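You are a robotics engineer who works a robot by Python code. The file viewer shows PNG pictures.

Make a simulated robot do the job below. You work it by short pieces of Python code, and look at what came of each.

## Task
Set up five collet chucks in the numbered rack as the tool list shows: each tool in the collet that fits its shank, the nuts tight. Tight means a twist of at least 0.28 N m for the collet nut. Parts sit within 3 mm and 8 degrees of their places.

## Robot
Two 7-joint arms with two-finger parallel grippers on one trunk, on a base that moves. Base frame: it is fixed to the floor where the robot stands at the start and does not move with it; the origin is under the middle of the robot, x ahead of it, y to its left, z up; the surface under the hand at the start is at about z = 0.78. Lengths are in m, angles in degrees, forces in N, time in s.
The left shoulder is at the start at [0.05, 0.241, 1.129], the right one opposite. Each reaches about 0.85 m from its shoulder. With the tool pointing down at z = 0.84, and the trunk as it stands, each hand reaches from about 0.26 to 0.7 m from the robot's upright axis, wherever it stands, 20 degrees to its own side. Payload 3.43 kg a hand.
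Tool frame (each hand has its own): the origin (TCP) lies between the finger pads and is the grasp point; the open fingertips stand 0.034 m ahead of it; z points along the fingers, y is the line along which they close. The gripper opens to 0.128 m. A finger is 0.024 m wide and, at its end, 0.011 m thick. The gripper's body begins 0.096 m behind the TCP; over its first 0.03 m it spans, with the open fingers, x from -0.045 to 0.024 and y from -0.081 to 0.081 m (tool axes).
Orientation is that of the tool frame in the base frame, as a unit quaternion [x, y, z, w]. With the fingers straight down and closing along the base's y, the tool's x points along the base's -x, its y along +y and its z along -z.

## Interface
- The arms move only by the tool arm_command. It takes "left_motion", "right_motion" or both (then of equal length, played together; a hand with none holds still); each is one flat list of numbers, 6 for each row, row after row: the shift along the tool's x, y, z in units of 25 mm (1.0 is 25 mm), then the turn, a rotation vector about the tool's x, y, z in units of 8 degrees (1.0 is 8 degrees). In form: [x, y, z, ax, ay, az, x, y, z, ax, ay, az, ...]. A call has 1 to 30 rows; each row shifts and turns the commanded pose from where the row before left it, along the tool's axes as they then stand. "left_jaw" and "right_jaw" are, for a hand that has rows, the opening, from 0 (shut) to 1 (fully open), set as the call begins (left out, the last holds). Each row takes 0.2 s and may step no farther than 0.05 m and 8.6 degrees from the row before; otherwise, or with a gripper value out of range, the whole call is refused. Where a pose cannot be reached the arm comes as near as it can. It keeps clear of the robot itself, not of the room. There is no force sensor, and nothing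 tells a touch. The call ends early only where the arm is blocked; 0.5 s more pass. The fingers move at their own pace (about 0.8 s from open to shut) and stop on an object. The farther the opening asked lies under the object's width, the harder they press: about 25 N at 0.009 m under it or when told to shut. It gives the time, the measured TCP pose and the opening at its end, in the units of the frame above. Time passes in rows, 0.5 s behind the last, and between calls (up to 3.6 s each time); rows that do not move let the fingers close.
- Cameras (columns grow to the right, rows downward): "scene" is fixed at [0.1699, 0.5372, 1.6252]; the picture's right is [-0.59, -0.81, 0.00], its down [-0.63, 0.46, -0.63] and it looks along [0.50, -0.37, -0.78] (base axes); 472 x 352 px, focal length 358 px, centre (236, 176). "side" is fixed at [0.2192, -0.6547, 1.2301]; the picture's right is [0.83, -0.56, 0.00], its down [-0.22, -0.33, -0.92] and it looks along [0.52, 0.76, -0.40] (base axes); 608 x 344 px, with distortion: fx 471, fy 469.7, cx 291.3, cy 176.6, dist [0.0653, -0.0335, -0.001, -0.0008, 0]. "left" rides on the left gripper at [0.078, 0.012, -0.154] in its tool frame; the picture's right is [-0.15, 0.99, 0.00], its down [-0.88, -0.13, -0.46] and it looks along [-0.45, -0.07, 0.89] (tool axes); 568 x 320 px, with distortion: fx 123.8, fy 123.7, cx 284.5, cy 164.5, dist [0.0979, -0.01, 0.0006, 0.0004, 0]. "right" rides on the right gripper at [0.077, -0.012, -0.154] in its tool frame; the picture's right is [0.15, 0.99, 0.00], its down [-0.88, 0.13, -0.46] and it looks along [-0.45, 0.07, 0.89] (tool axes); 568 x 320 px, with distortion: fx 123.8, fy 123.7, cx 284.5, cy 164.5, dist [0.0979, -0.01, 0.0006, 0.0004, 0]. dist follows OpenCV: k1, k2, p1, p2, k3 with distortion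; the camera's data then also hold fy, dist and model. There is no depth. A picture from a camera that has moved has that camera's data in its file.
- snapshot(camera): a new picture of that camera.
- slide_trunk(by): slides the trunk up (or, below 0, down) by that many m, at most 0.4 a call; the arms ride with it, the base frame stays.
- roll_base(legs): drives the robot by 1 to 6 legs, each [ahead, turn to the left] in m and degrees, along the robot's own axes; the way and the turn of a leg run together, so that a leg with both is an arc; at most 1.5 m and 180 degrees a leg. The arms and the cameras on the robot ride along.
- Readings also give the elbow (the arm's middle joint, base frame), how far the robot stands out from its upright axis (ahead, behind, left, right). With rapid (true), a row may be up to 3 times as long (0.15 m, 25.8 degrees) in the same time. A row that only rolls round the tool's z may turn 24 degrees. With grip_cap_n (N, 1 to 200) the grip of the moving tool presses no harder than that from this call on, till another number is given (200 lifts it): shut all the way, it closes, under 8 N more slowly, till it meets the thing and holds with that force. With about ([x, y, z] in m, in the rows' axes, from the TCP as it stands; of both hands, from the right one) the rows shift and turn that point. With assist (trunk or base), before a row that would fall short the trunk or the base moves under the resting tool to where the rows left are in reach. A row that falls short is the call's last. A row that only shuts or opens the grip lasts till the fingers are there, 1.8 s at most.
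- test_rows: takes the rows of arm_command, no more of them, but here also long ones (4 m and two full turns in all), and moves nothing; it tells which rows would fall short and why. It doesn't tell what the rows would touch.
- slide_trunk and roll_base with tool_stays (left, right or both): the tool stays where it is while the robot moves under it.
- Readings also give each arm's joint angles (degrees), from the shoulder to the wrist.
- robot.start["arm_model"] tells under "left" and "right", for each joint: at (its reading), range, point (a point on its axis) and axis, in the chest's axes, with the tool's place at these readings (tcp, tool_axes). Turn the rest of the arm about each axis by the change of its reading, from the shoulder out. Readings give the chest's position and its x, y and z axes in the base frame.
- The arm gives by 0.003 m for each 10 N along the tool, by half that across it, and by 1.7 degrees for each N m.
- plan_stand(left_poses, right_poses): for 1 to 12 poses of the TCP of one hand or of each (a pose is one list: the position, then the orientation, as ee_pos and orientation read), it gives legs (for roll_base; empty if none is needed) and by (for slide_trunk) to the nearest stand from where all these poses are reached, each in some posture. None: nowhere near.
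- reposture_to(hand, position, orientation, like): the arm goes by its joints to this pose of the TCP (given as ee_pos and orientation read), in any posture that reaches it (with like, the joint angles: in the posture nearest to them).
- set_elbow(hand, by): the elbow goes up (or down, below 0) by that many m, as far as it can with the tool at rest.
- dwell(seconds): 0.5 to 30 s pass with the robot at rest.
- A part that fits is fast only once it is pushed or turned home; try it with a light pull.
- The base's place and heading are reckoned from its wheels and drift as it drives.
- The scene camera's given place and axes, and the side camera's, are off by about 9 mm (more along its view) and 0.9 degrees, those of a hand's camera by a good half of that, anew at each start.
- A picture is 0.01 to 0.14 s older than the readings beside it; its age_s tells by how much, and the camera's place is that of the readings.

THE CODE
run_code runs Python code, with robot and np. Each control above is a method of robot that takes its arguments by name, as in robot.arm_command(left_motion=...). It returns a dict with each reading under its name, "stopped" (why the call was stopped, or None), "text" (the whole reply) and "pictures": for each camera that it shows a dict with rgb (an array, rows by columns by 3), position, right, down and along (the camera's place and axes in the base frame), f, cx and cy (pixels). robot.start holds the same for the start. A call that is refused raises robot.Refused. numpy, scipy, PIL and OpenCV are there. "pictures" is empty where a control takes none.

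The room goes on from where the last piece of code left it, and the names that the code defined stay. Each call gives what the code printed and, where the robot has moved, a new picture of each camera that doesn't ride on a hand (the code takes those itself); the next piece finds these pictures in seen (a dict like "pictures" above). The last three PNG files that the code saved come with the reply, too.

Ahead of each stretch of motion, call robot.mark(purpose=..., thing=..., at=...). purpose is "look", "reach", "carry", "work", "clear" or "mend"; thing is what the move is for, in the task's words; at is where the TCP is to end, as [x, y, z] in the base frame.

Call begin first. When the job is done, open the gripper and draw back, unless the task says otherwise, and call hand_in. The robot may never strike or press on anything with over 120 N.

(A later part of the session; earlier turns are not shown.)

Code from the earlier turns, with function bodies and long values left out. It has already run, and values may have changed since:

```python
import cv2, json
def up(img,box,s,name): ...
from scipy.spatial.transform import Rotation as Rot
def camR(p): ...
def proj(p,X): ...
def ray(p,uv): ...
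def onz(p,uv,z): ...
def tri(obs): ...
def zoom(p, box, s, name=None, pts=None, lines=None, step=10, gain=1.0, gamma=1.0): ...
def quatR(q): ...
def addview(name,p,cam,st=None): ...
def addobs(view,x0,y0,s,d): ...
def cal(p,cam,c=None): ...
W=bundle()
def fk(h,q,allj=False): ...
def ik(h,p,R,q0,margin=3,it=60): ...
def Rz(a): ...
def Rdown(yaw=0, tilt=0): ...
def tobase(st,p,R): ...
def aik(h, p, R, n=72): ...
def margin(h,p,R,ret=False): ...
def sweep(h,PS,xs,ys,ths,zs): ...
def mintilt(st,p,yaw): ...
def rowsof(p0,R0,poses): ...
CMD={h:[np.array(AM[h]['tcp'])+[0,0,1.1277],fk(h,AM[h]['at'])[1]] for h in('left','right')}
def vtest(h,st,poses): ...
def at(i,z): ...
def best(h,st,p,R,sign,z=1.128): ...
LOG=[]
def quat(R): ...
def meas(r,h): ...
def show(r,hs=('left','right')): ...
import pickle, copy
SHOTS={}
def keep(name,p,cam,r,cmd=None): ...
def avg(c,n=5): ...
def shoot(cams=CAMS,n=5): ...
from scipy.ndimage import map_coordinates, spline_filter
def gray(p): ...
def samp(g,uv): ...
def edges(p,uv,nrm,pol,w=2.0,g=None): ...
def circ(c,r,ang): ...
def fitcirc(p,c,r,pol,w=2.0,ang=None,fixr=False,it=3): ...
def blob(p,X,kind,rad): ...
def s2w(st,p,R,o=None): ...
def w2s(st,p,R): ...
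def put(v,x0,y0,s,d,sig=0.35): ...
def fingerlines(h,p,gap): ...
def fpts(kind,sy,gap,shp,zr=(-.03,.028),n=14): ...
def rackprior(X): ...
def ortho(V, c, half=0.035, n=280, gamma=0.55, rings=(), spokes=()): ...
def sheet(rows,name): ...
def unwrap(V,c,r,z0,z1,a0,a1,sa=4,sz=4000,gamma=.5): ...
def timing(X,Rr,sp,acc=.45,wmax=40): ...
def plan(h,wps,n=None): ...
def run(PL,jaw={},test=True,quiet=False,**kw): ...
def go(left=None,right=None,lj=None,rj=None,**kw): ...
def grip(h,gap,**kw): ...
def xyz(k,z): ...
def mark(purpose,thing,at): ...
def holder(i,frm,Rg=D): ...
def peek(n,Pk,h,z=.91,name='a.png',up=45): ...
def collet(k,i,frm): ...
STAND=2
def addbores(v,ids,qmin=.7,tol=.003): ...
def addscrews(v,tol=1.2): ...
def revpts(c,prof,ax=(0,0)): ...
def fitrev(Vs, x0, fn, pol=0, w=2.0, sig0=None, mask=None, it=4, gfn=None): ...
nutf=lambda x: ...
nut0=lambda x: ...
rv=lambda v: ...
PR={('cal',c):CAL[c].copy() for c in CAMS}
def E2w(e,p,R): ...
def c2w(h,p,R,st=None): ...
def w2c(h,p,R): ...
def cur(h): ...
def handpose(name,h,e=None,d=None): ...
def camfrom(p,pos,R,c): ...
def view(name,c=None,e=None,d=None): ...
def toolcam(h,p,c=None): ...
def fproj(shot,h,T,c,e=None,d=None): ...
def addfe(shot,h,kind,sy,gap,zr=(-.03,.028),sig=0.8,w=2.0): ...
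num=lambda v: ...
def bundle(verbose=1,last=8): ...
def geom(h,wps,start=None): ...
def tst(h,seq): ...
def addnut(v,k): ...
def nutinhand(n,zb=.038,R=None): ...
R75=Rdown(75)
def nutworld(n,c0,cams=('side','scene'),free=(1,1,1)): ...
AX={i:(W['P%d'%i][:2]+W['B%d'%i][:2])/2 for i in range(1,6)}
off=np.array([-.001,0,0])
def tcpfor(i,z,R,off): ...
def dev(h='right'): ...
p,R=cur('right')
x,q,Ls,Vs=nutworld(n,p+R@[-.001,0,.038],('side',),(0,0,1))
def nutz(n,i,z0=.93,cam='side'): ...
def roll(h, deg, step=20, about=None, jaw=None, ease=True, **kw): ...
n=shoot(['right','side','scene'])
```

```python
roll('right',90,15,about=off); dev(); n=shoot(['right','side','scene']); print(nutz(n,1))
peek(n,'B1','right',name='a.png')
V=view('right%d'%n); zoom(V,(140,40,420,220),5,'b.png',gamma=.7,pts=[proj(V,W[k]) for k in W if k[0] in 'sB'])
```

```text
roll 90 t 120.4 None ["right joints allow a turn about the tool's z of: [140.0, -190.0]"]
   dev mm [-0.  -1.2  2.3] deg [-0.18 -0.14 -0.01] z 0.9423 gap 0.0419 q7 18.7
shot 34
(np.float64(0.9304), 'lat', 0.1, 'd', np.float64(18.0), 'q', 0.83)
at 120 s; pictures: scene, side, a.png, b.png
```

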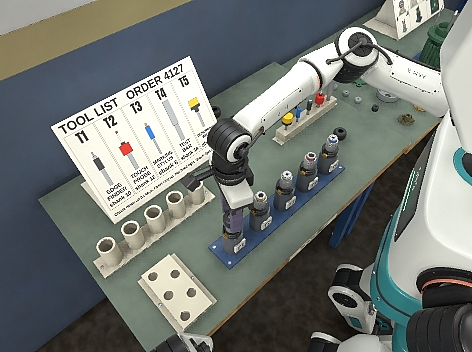

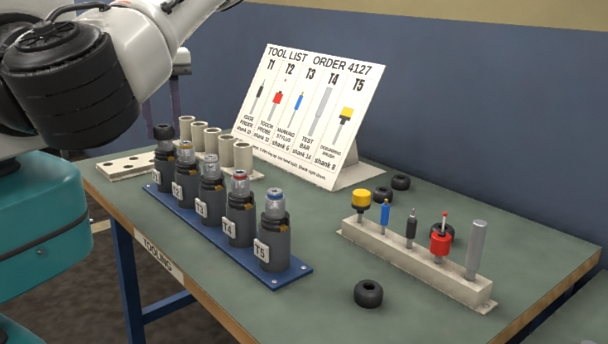

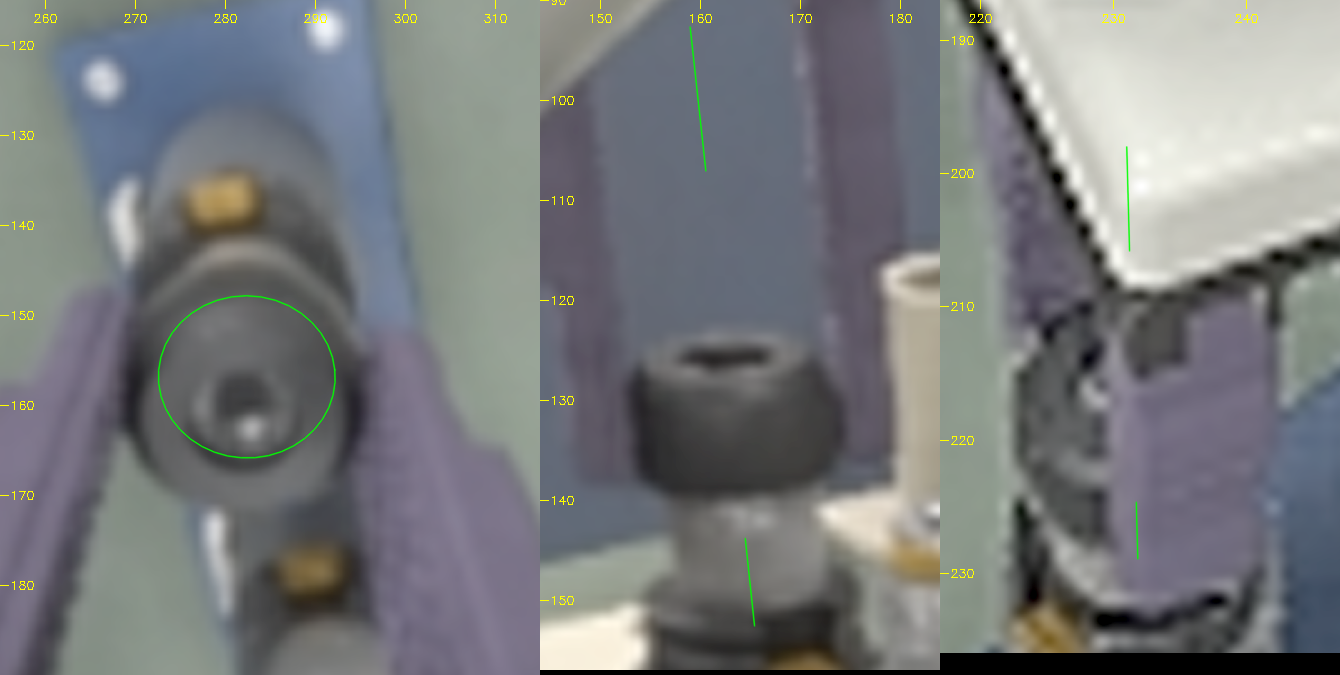

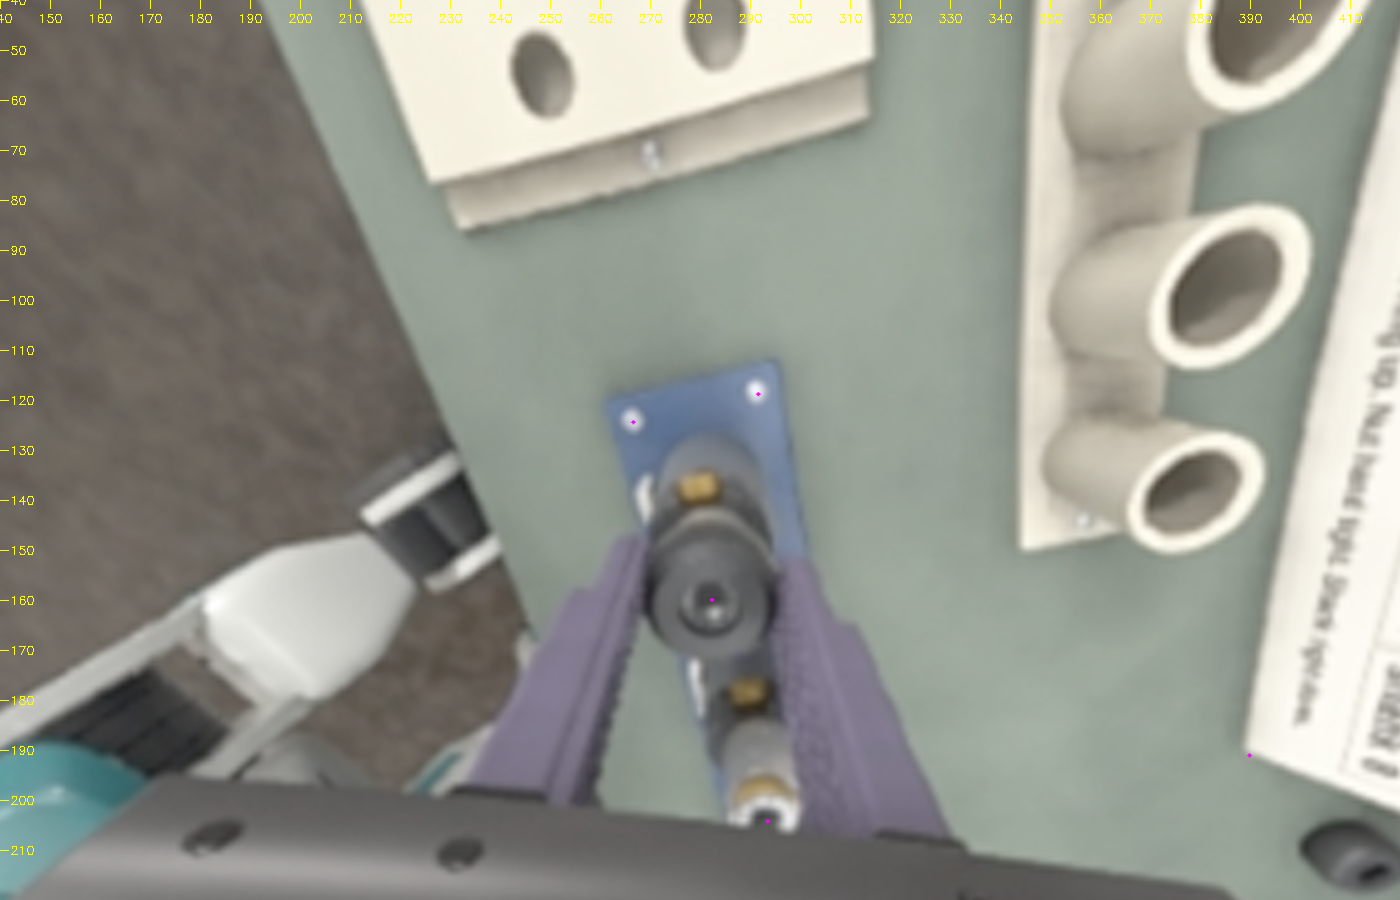

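```python
for v in('right31','right32','right33','right34'): SHOTS[v]['sig']=3; addscrews(v,1.5)
addbores('right31',[2]);addbores('right32',[2]);addbores('right33',[2])
put('right34',140,40,5,dict(cs=(651,156),htNR=(1021,549),sign=(1247,750)))
bundle(1,5)
TK=dict(brush='b1',stylus='b2',edge='b3',probe='b4',bar='b5')
S=view('side34'); ims=[]
for k,b in TK.items():
    print(k,W[k],W[b]); c=W[b]; L=[proj(S,xyz(c,z)+np.outer([.017,.021 if round(z*1000)%10 else .025],S['right'])) for z in np.arange(.81,.9151,.005)]
    u=proj(S,xyz(c,.86)); ims.append(zoom(S,(u[0]-15,u[1]-38,u[0]+21,u[1]+38),8,lines=L,step=0,gamma=.7))
sheet([ims],'a.png')
```

```text
right31: sNL 
right32: sNL 
right33: sNL sFL 
right34: sNL sFL 
right31: B2 [-0.6 -0.2] d13.2 q0.98 | 
right32: B2 [-0.9 -0. ] d13.1 q0.98 | 
right33: B2 [-2.2  0.7] d12.1 q0.83 | 
('cal', 'scene') [ 1.8 -2.  -1.3] [-0.06  0.41  0.95] +- [1.7 1.5 1.1] [0.09 0.1  0.07]
('cal', 'side') [ 4.1  1.3 -3.5] [-0.   -0.25 -0.76] +- [1.2 1.  1.1] [0.06 0.08 0.06]
('cal', 'left') [-0.7 -1.   1.5] [0.05 0.29 0.13] +- [0.2 0.4 0.7] [0.07 0.04 0.04]
('cal', 'right') [ 3.3 -1.9 -2.2] [-0.07  0.24  0.09] +- [0.3 0.4 0.6] [0.08 0.06 0.06]
('E', 'right', 0) [ 0.3 -0.   1. ] [ 0.04  0.07 -0.01] +- [0.6 0.6 0.6] [0.08 0.08 0.1 ]
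('E', 'right', 1) [-0.4  0.4  1.7] [0.05 0.09 0.01] +- [0.7 0.7 0.5] [0.06 0.07 0.1 ]
('E', 'right', 2) [-2.3 -1.1  3. ] [ 0.1   0.17 -0.04] +- [0.6 0.6 0.4] [0.06 0.06 0.1 ]
shape [-0.2871  0.6294 -0.0063] finger rms 0.12
right30 2 rms 0.15 [-0.6 -0.3 -0. ] [ 0.    0.04 -0.04] []
right31 2 rms 0.17 [0.4 0.2 0.3] [-0.01  0.05  0.01] []
right32 2 rms 0.13 [0.5 0.1 2.2] [0.01 0.16 0.01] []
right33 3 rms 0.08 [ 1.1 -0.4  1.2] [ 0.05 -0.1   0.2 ] []
right34 5 rms 0.11 [ 0.1 -0.6  1.2] [-0.14 -0.13 -0.09] []
brush [ 0.7466 -0.103   0.8733] [ 0.7473 -0.103   0.8126]
stylus [ 0.7531 -0.1576  0.8794] [ 0.7531 -0.1579  0.8126]
edge [ 0.7586 -0.2116  0.8842] [ 0.7588 -0.2127  0.8126]
probe [ 0.7646 -0.267   0.8984] [ 0.7646 -0.2676  0.8126]
bar [ 0.7687 -0.3218  0.9072] [ 0.7703 -0.3224  0.8126]
at 120 s; pictures: a.png
```

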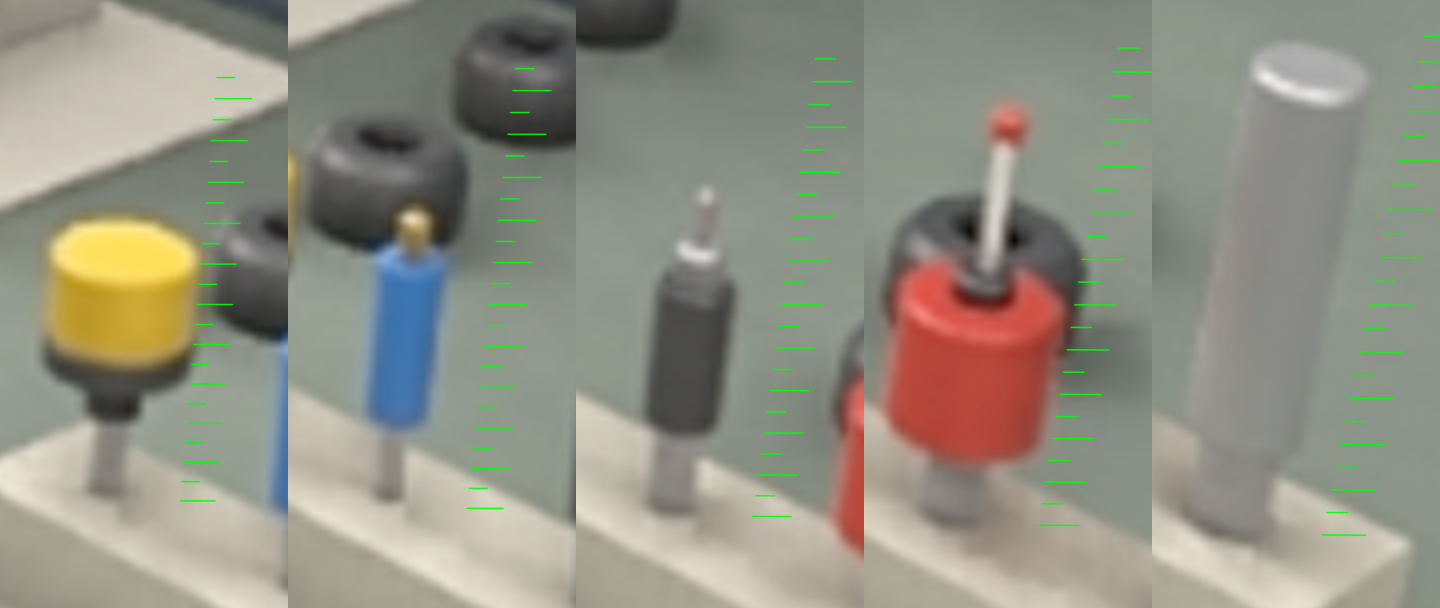

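```python
TP={}
for k,(r0,z0,z1) in dict(edge=(.008,.832,.864),stylus=(.007,.832,.870),probe=(.015,.832,.860),brush=(.016,.847,.873),bar=(.010,.832,.907)).items():
    f=lambda x:revpts([x[0],x[1],0],[(x[2],x[3]),(x[2],x[4])])
    Vs=[view(v) for v in ['side34','scene34','right27','right26']]
    x,q,Ls=fitrev(Vs,[*W[TK[k]][:2],r0,z0,z1],f,0,sig0=[.003,.003,.002,.002,.002]); print(k,x,round(q,2)); TP[k]=x
RT=Rdown(-20); ce=(TP['edge'][:2]+W['b3'][:2])/2
print(tst('right',[(xyz('P1',.99),Rdown(-100)),(xyz(ce,.97),RT),(xyz(ce,.878),RT),(xyz(ce,1.04),RT),(xyz('P1',1.04),RT),(xyz('P1',.97),RT)]))
mark('clear','collet nut',xyz('P1',.99)); grip('right',.054,quiet=True)
mark('reach','edge finder',xyz(ce,.878))
Rn=cur('right')[1]
go(right=[(xyz('P1',.995),Rn,.15,.025),(xyz(ce,.975),RT,.22,.04),(xyz(ce,.92),RT,.14,0),(xyz(ce,.878),RT,.08)],quiet=True); dev()
n=shoot(['right','side','scene'])
V=view('right%d'%n); zoom(V,(180,90,400,220),6,'a.png',gamma=.7,pts=[proj(V,W[k]) for k in list(TK)+list(TK.values())+['NC','NE']])
print(nutz(n,1)); peek(n,'B1','right',name='b.png')
```

```text
edge [ 0.7583 -0.2127  0.0075  0.8335  0.8661] 0.8
stylus [ 0.7531 -0.1578  0.0065  0.833   0.8711] 0.84
probe [ 0.7638 -0.2672  0.0145  0.8336  0.8612] 0.64
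brush [ 0.747  -0.1031  0.0159  0.8451  0.873 ] 0.64
bar [ 0.7698 -0.3215  0.0101  0.8325  0.9075] 0.6
every row is in reach
   dev mm [-0.9  0.1 -1.1] deg [ 0.21 -0.15 -0.06] z 0.8769 gap 0.0536 q7 -116.8
shot 35
(np.float64(0.9256), 'lat', -3.6, 'd', np.float64(20.2), 'q', 0.33)
at 125 s; pictures: scene, side, a.png, b.png
```

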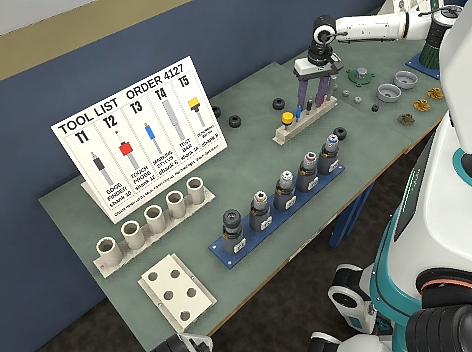

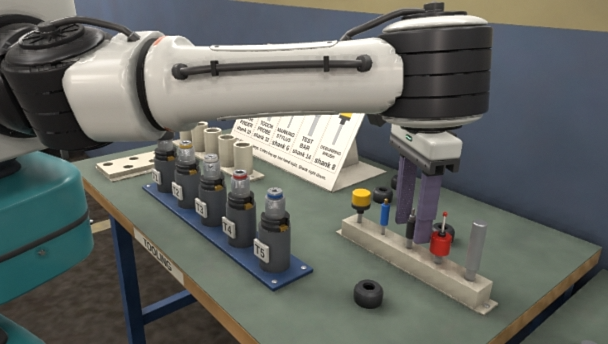

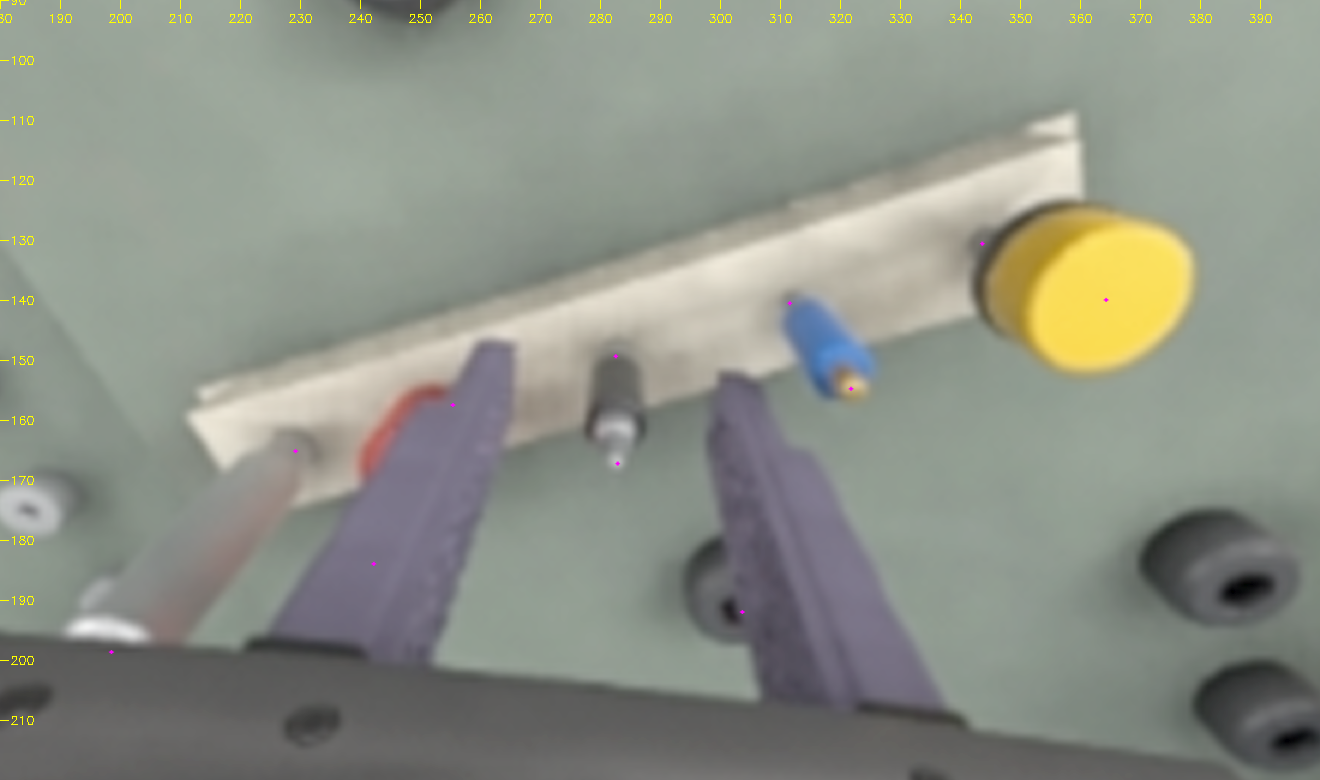

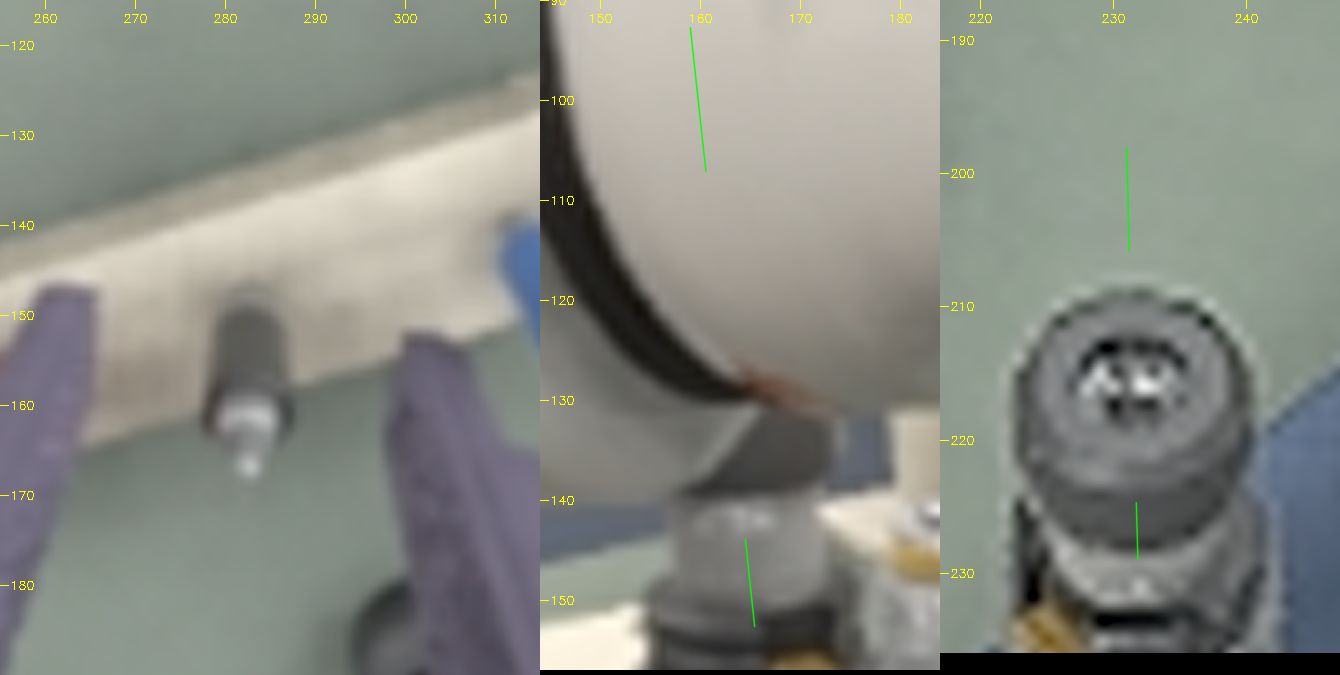

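```python
mark('carry','edge finder',xyz('P1',.985))
r=grip('right',0,quiet=True); print(r['right_finger_gap'])
go(right=[(xyz(ce,.92),RT,.08,0),(xyz(ce,1.05),RT,.2,.04),(xyz('B1',1.048),RT,.22,.012),(xyz('B1',1.032),RT,.06)],quiet=True); dev()
n=shoot(['right','side','scene'],8); peek(n,'B1','right',z=.92,name='a.png')
V=view('right%d'%n); zoom(V,(200,80,370,200),7,'b.png',gamma=.7,pts=[proj(V,W[k]) for k in W if k[0] in 'sB'])
S=view('side%d'%n); a=zoom(S,(340,180,500,290),6,gamma=.8); b=zoom(view('side34'),(340,180,500,290),6,gamma=.8); sheet([[a],[b]],'c.png')
```

```text
0.0146
   dev mm [-0.5 -0.7 -1.2] deg [ 0.21 -0.15 -0.06] z 1.0308 gap 0.0146 q7 -68.1
shot 36
at 131 s; pictures: scene, side, a.png, b.png, c.png
```

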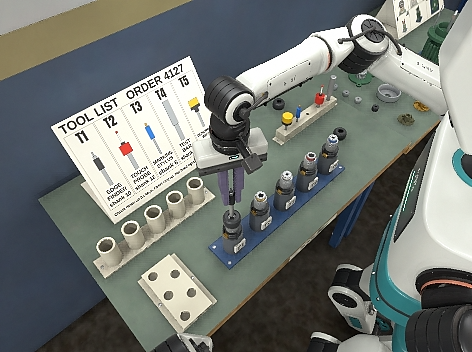

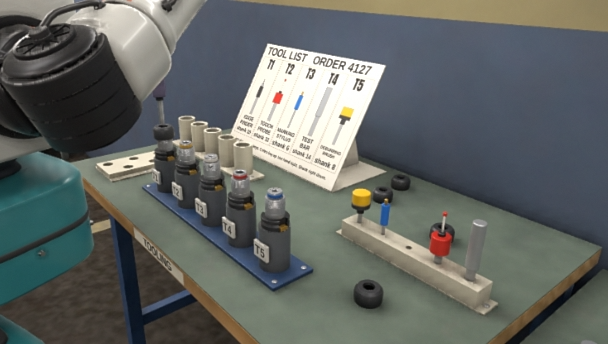

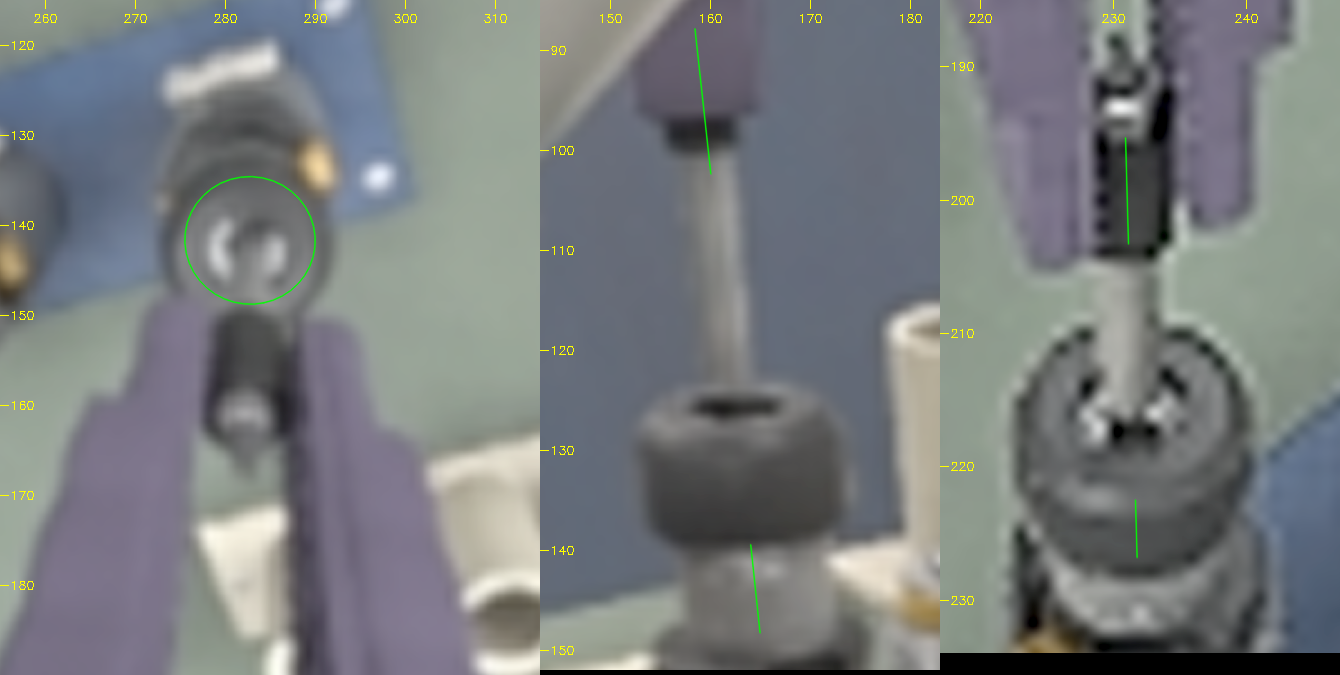

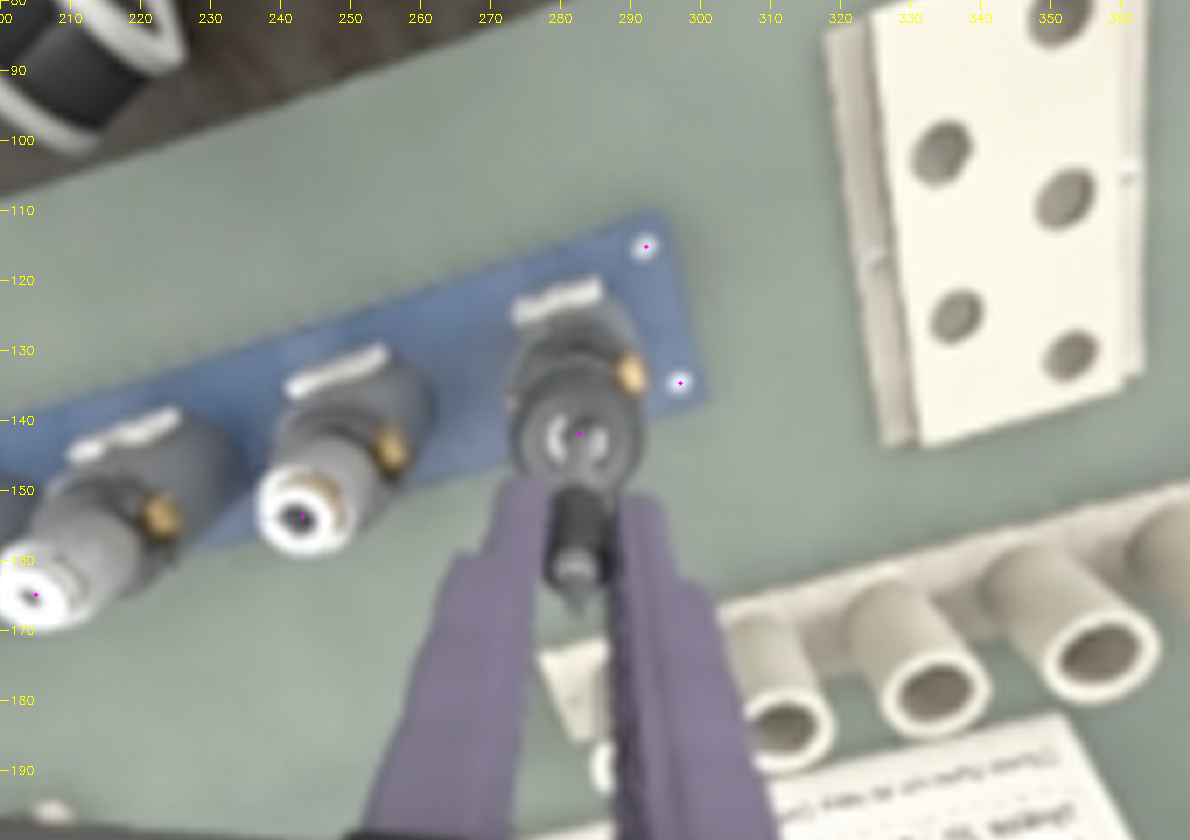

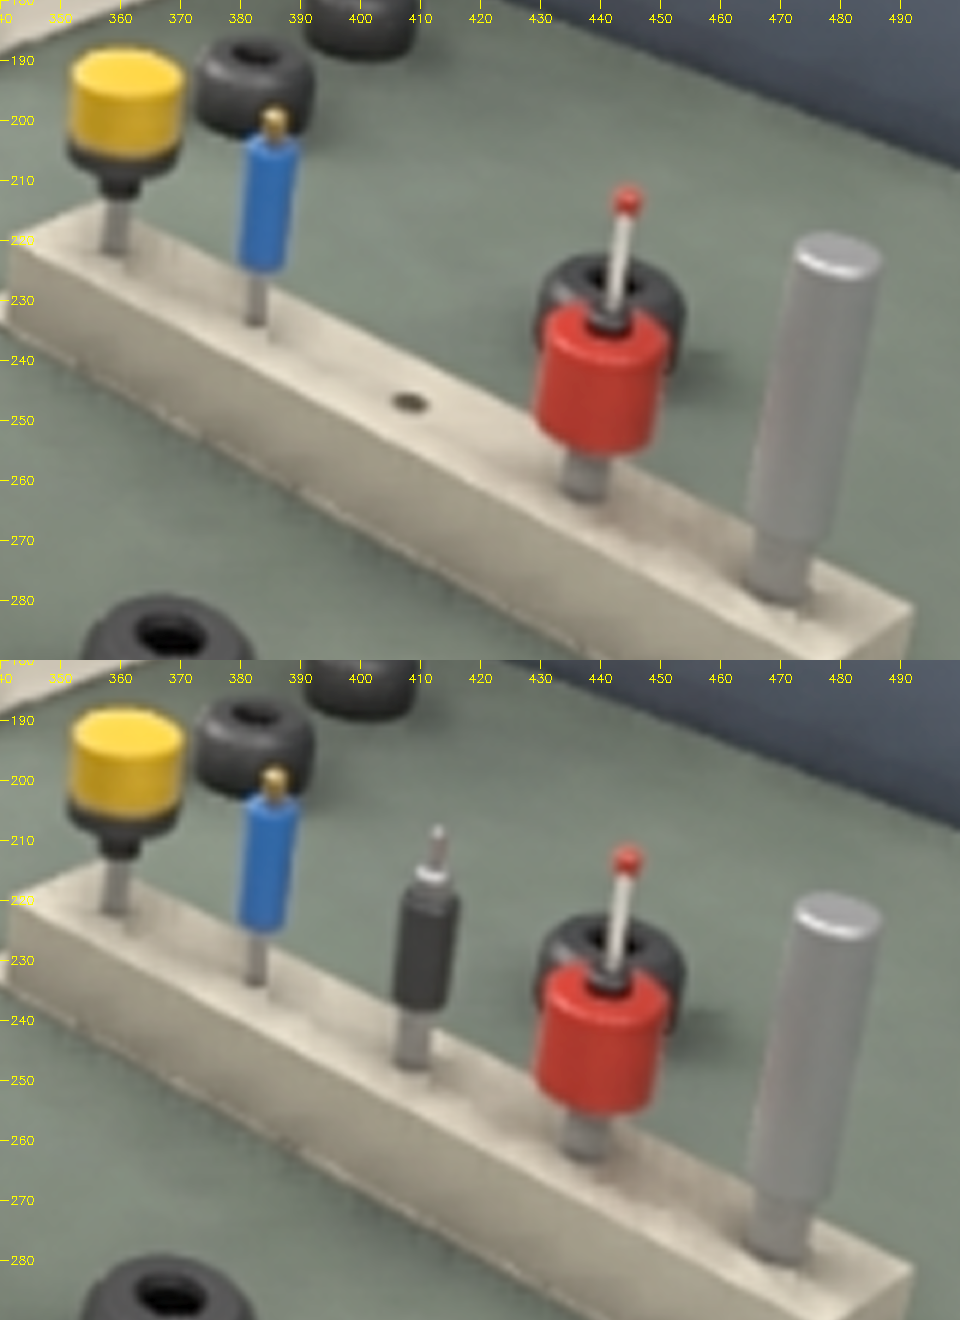

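```python
def latdir(V,c):
    d=np.r_[np.array(c[:2])-V['position'][:2],0]; d/=np.linalg.norm(d); return np.array([d[1],-d[0],0])
def strip(V,c,z0,z1,half=.016,ds=.0001,dz=.001):
    l=latdir(V,c); s=np.arange(-half,half+1e-9,ds); z=np.arange(z1,z0-1e-9,-dz)
    X=np.array([c[0],c[1],0])+s[None,:,None]*l+z[:,None,None]*np.array([0,0,1.]); uv=proj(V,X)
    return np.stack([map_coordinates(V['rgb'][...,k].astype(float),[uv[...,1],uv[...,0]],order=3) for k in range(3)],-1),s,z,l
def width(V,c,z0,z1,r,win=.003,ch=None):
    im,s,z,l=strip(V,c,z0,z1,r+.008); pr=im.mean(0); g=np.gradient(pr,axis=0)
    g=np.linalg.norm(g,axis=1) if ch is None else np.abs(g@np.array(ch)); o=[]
    for sg in(-1,1):
        m=np.abs(s-sg*r)<win; o.append(s[m][g[m].argmax()])
    return round((o[0]+o[1])*500,2),round((o[1]-o[0])*1000,1)
def shankreport(n,c,r,zs,bg=None,name='a.png'):
    ims=[]
    for cam in('side','scene'):
        V=view(cam+str(n)); print(cam,'lat',latdir(V,c)[:2].round(2),[(z,width(V,c,z-.005,z+.005,r),width(V,c,z-.005,z+.005,r,ch=[1,-.5,-.5] if cam=='scene' else [1,0,-1])) for z in zs])
        im,s,z,l=strip(V,c,.88,1.0,.028,.000125,.000125); im=np.ascontiguousarray(np.clip(255*(np.clip(im,0,255)/255)**.7,0,255).astype(np.uint8)); m=im.shape[1]//2
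        for x in(m-int(r/.000125),m+int(r/.000125)): im[::4,x]=(255,0,255)
        for x in(m-168,m+168): im[::4,x]=(0,255,0)
        for zz in np.arange(.89,1.0,.01): y=int((1.0-zz)/.000125); cv2.line(im,(0,y),(12,y),(255,255,0),1); cv2.putText(im,'%.2f'%zz,(14,y+4),0,.4,(255,255,0),1)
        ims.append(im)
    sheet([ims],name)
shankreport(36,W['B1'],.005,[.955,.965,.975])
for cam in('side','scene'):
    print(cam,'nut',width(view(cam+'36'),W['B1'],.912,.922,.021),'collet',width(view(cam+'27'),W['B1'],.913,.918,.0125),'bore',width(view(cam+'27'),W['B1'],.9185,.9205,.005),'nose',width(view(cam+'27'),W['B1'],.897,.907,.016))
```

```text
side lat [ 0.95 -0.31] [(0.955, (np.float64(0.6), np.float64(7.6)), (np.float64(-0.45), np.float64(10.3))), (0.965, (np.float64(0.6), np.float64(7.2)), (np.float64(-1.0), np.float64(10.6))), (0.975, (np.float64(0.7), np.float64(7.8)), (np.float64(-0.45), np.float64(10.3)))]
scene lat [-0.58 -0.81] [(0.955, (np.float64(-1.95), np.float64(8.1)), (np.float64(-0.05), np.float64(9.3))), (0.965, (np.float64(-0.4), np.float64(10.8)), (np.float64(-0.65), np.float64(8.3))), (0.975, (np.float64(-0.05), np.float64(10.5)), (np.float64(-0.5), np.float64(10.8)))]
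side nut (np.float64(-0.05), np.float64(39.9)) collet (np.float64(-0.4), np.float64(26.2)) bore (np.float64(0.5), np.float64(5.0)) nose (np.float64(1.0), np.float64(32.8))
scene nut (np.float64(-0.15), np.float64(41.7)) collet (np.float64(2.35), np.float64(23.7)) bore (np.float64(-0.0), np.float64(9.6)) nose (np.float64(-0.7), np.float64(29.6))
at 131 s; pictures: a.png
```

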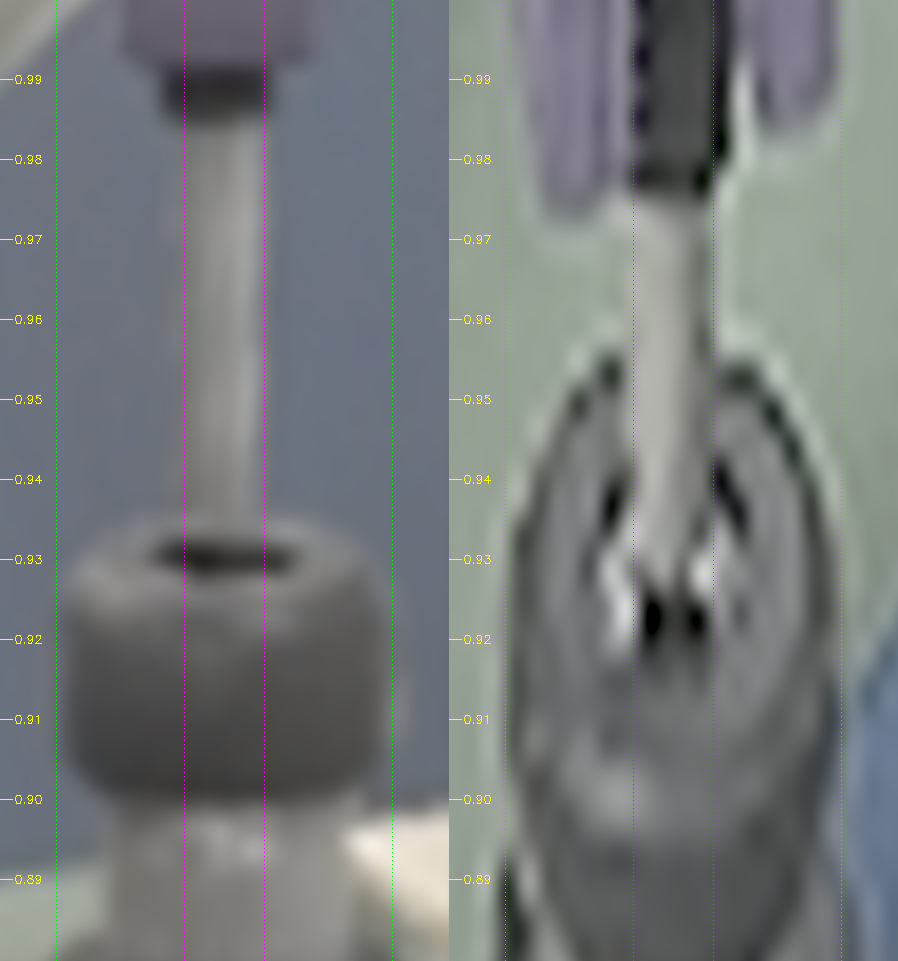

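```python
p,R=cur('right'); c1=p[:2]+[.0003,-.0007]
go(right=[(xyz(c1,1.022),R,.04,0),(xyz(c1,1.011),R,.02)],quiet=True); dev()
n=shoot(['right','side','scene']); shankreport(n,W['B1'],.005,[.945,.955])
```

```text
dev mm [-1.4  0.9 -1.5] deg [ 0.21 -0.15 -0.06] z 1.0095 gap 0.0146 q7 -67.1
shot 37
side lat [ 0.95 -0.31] [(0.945, (np.float64(1.45), np.float64(7.3)), (np.float64(-0.4), np.float64(10.6))), (0.955, (np.float64(-0.55), np.float64(10.7)), (np.float64(-0.35), np.float64(10.5)))]
scene lat [-0.58 -0.81] [(0.945, (np.float64(0.15), np.float64(8.7)), (np.float64(1.45), np.float64(8.1))), (0.955, (np.float64(2.55), np.float64(9.1)), (np.float64(1.55), np.float64(11.1)))]
at 132 s; pictures: scene, side, a.png
```

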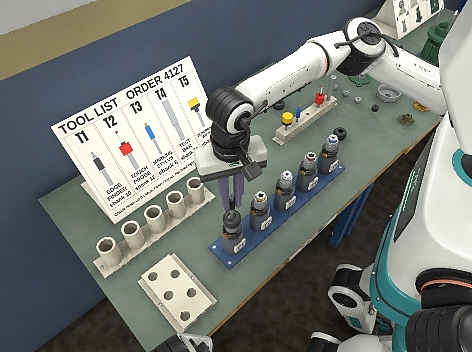

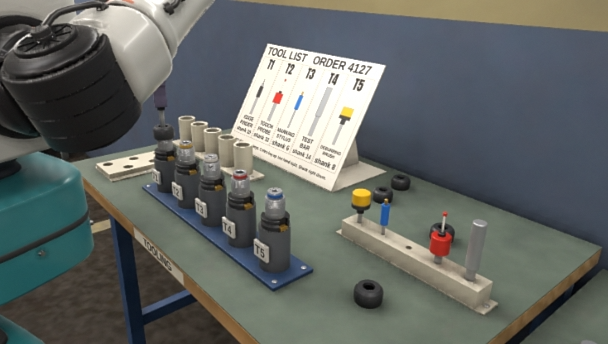

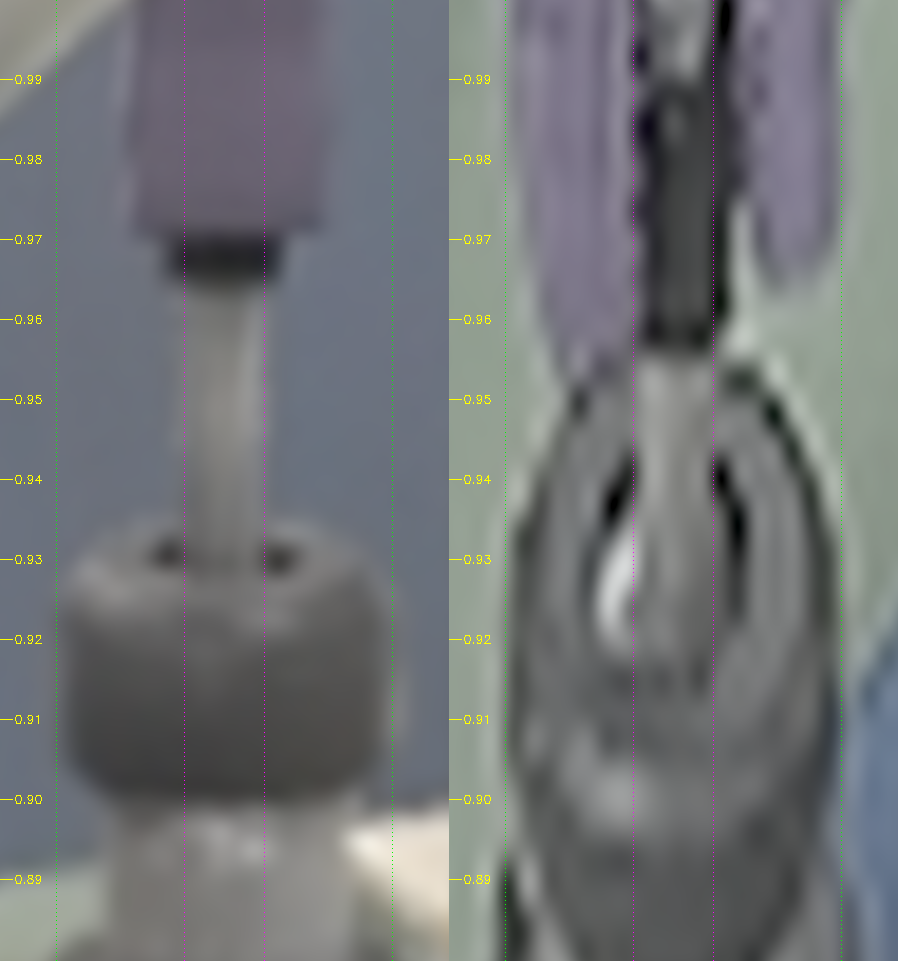

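```python
mark('work','edge finder',xyz('P1',.975))
c1=c1+[.0002,.0003]
go(right=[(xyz(c1,.983),R,.03)],quiet=True); d,_=dev()
if d[2]<.0012:
    go(right=[(xyz(c1,.976),R,.02)],quiet=True); d,_=dev()
n=shoot(['right','side','scene']); shankreport(n,W['B1'],.005,[.945])
```

```text
dev mm [-1.4  0.8 -1.2] deg [ 0.19 -0.27 -0.06] z 0.9818 gap 0.0146 q7 -66.2
   dev mm [-0.   0.7  4.7] deg [ 0.32 -0.17 -0.06] z 0.9807 gap 0.0146 q7 -66.1
shot 38
side lat [ 0.95 -0.31] [(0.945, (np.float64(-0.5), np.float64(14.8)), (np.float64(0.6), np.float64(14.8)))]
scene lat [-0.58 -0.81] [(0.945, (np.float64(0.95), np.float64(14.1)), (np.float64(1.85), np.float64(12.3)))]
at 135 s; pictures: scene, side, a.png
```

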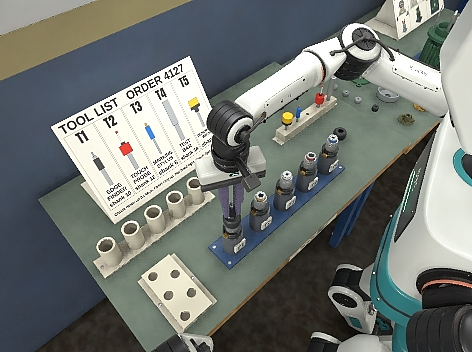

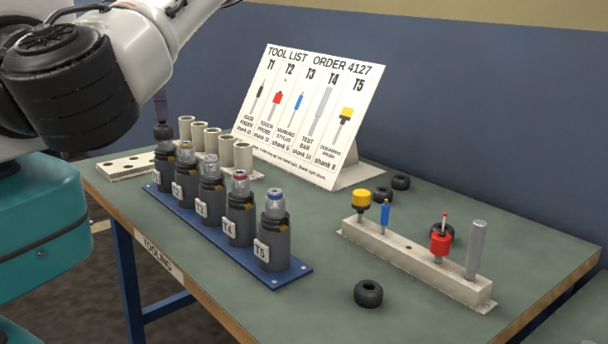

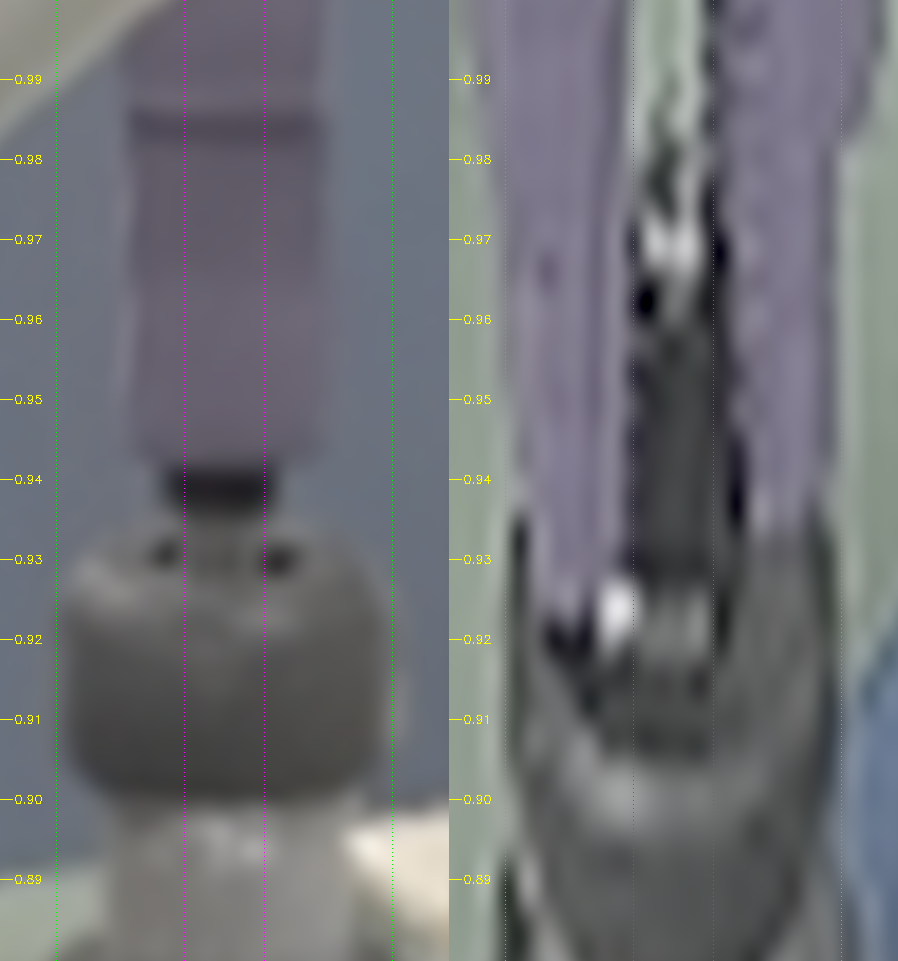

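```python
def rollrows(deg,step=23,dz=0.):
    rows=[]; s=np.sign(deg); rem=abs(deg)
    first=min(8.,rem); rows+=[0,0,dz/.025,0,0,s*first/8]; rem-=first
    if rem>1e-6:
        n=int(np.ceil(rem/step+.5)); w=np.ones(n); w[-1]=.5 if n>1 else 1
        for a in rem*w/w.sum(): rows+=[0,0,0,0,0,s*a/8]
    return [float(x) for x in rows]
def turn(deg,dz=0.,step=23,jaw=None):
    h='right'; args=dict(right_motion=rollrows(deg,step,dz))
    t=robot.test_rows(**args)['text']
    if 'every row' not in t: raise RuntimeError(t)
    if jaw is not None: args['right_jaw']=jaw/.128
    r=robot.arm_command(**args); LOG.append(r); p,R=CMD[h]; CMD[h]=[p+R@[0,0,dz],R@Rz(deg)]
    ex=[l for l in r['text'].split('\n') if not any(l.startswith(k) for k in('time_s','left_','right_','trunk travel','robot x','stands out','chest '))]
    print('turn',deg,'t',r['time_s'],r['stopped'],ex)
    if r['stopped']: raise RuntimeError(r['stopped'])
    return r
AXN={1:W['B1'][:2]+[-.0001,.0001]}
R78=Rdown(78)
mark('reach','collet nut',xyz('P1',.937)); grip('right',.052,quiet=True)
go(right=[(xyz(AXN[1],.938),R78,.1)],quiet=True); dev()
n=shoot(['right','side','scene']); print(nutz(n,1)); peek(n,'B1','right',z=.92,name='a.png'); N0=n
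mark('work','collet nut',xyz('P1',.936)); r=grip('right',.035,quiet=True); dev()
turn(325,.0015); dev()
n=shoot(['right','side','scene']); print(nutz(n,1)); peek(n,'B1','right',z=.92,name='b.png')
```

```text
dev mm [0.1 0.7 0. ] deg [0.34 0.13 0.23] z 0.938 gap 0.0518 q7 -161.4
shot 39
(np.float64(0.9305), 'lat', 0.3, 'd', np.float64(18.9), 'q', 0.78)
   dev mm [0.3 0.7 0.1] deg [0.34 0.13 0.23] z 0.9381 gap 0.0421 q7 -161.4
turn 325 t 143.7 None ["right joints allow a turn about the tool's z of: [20.0, -330.0]"]
   dev mm [-0.3  0.6  0.3] deg [0.   0.   0.09] z 0.9368 gap 0.0421 q7 154.5
shot 40
(np.float64(0.9288), 'lat', 0.0, 'd', np.float64(17.8), 'q', 0.63)
at 144 s; pictures: scene, side, a.png, b.png
```

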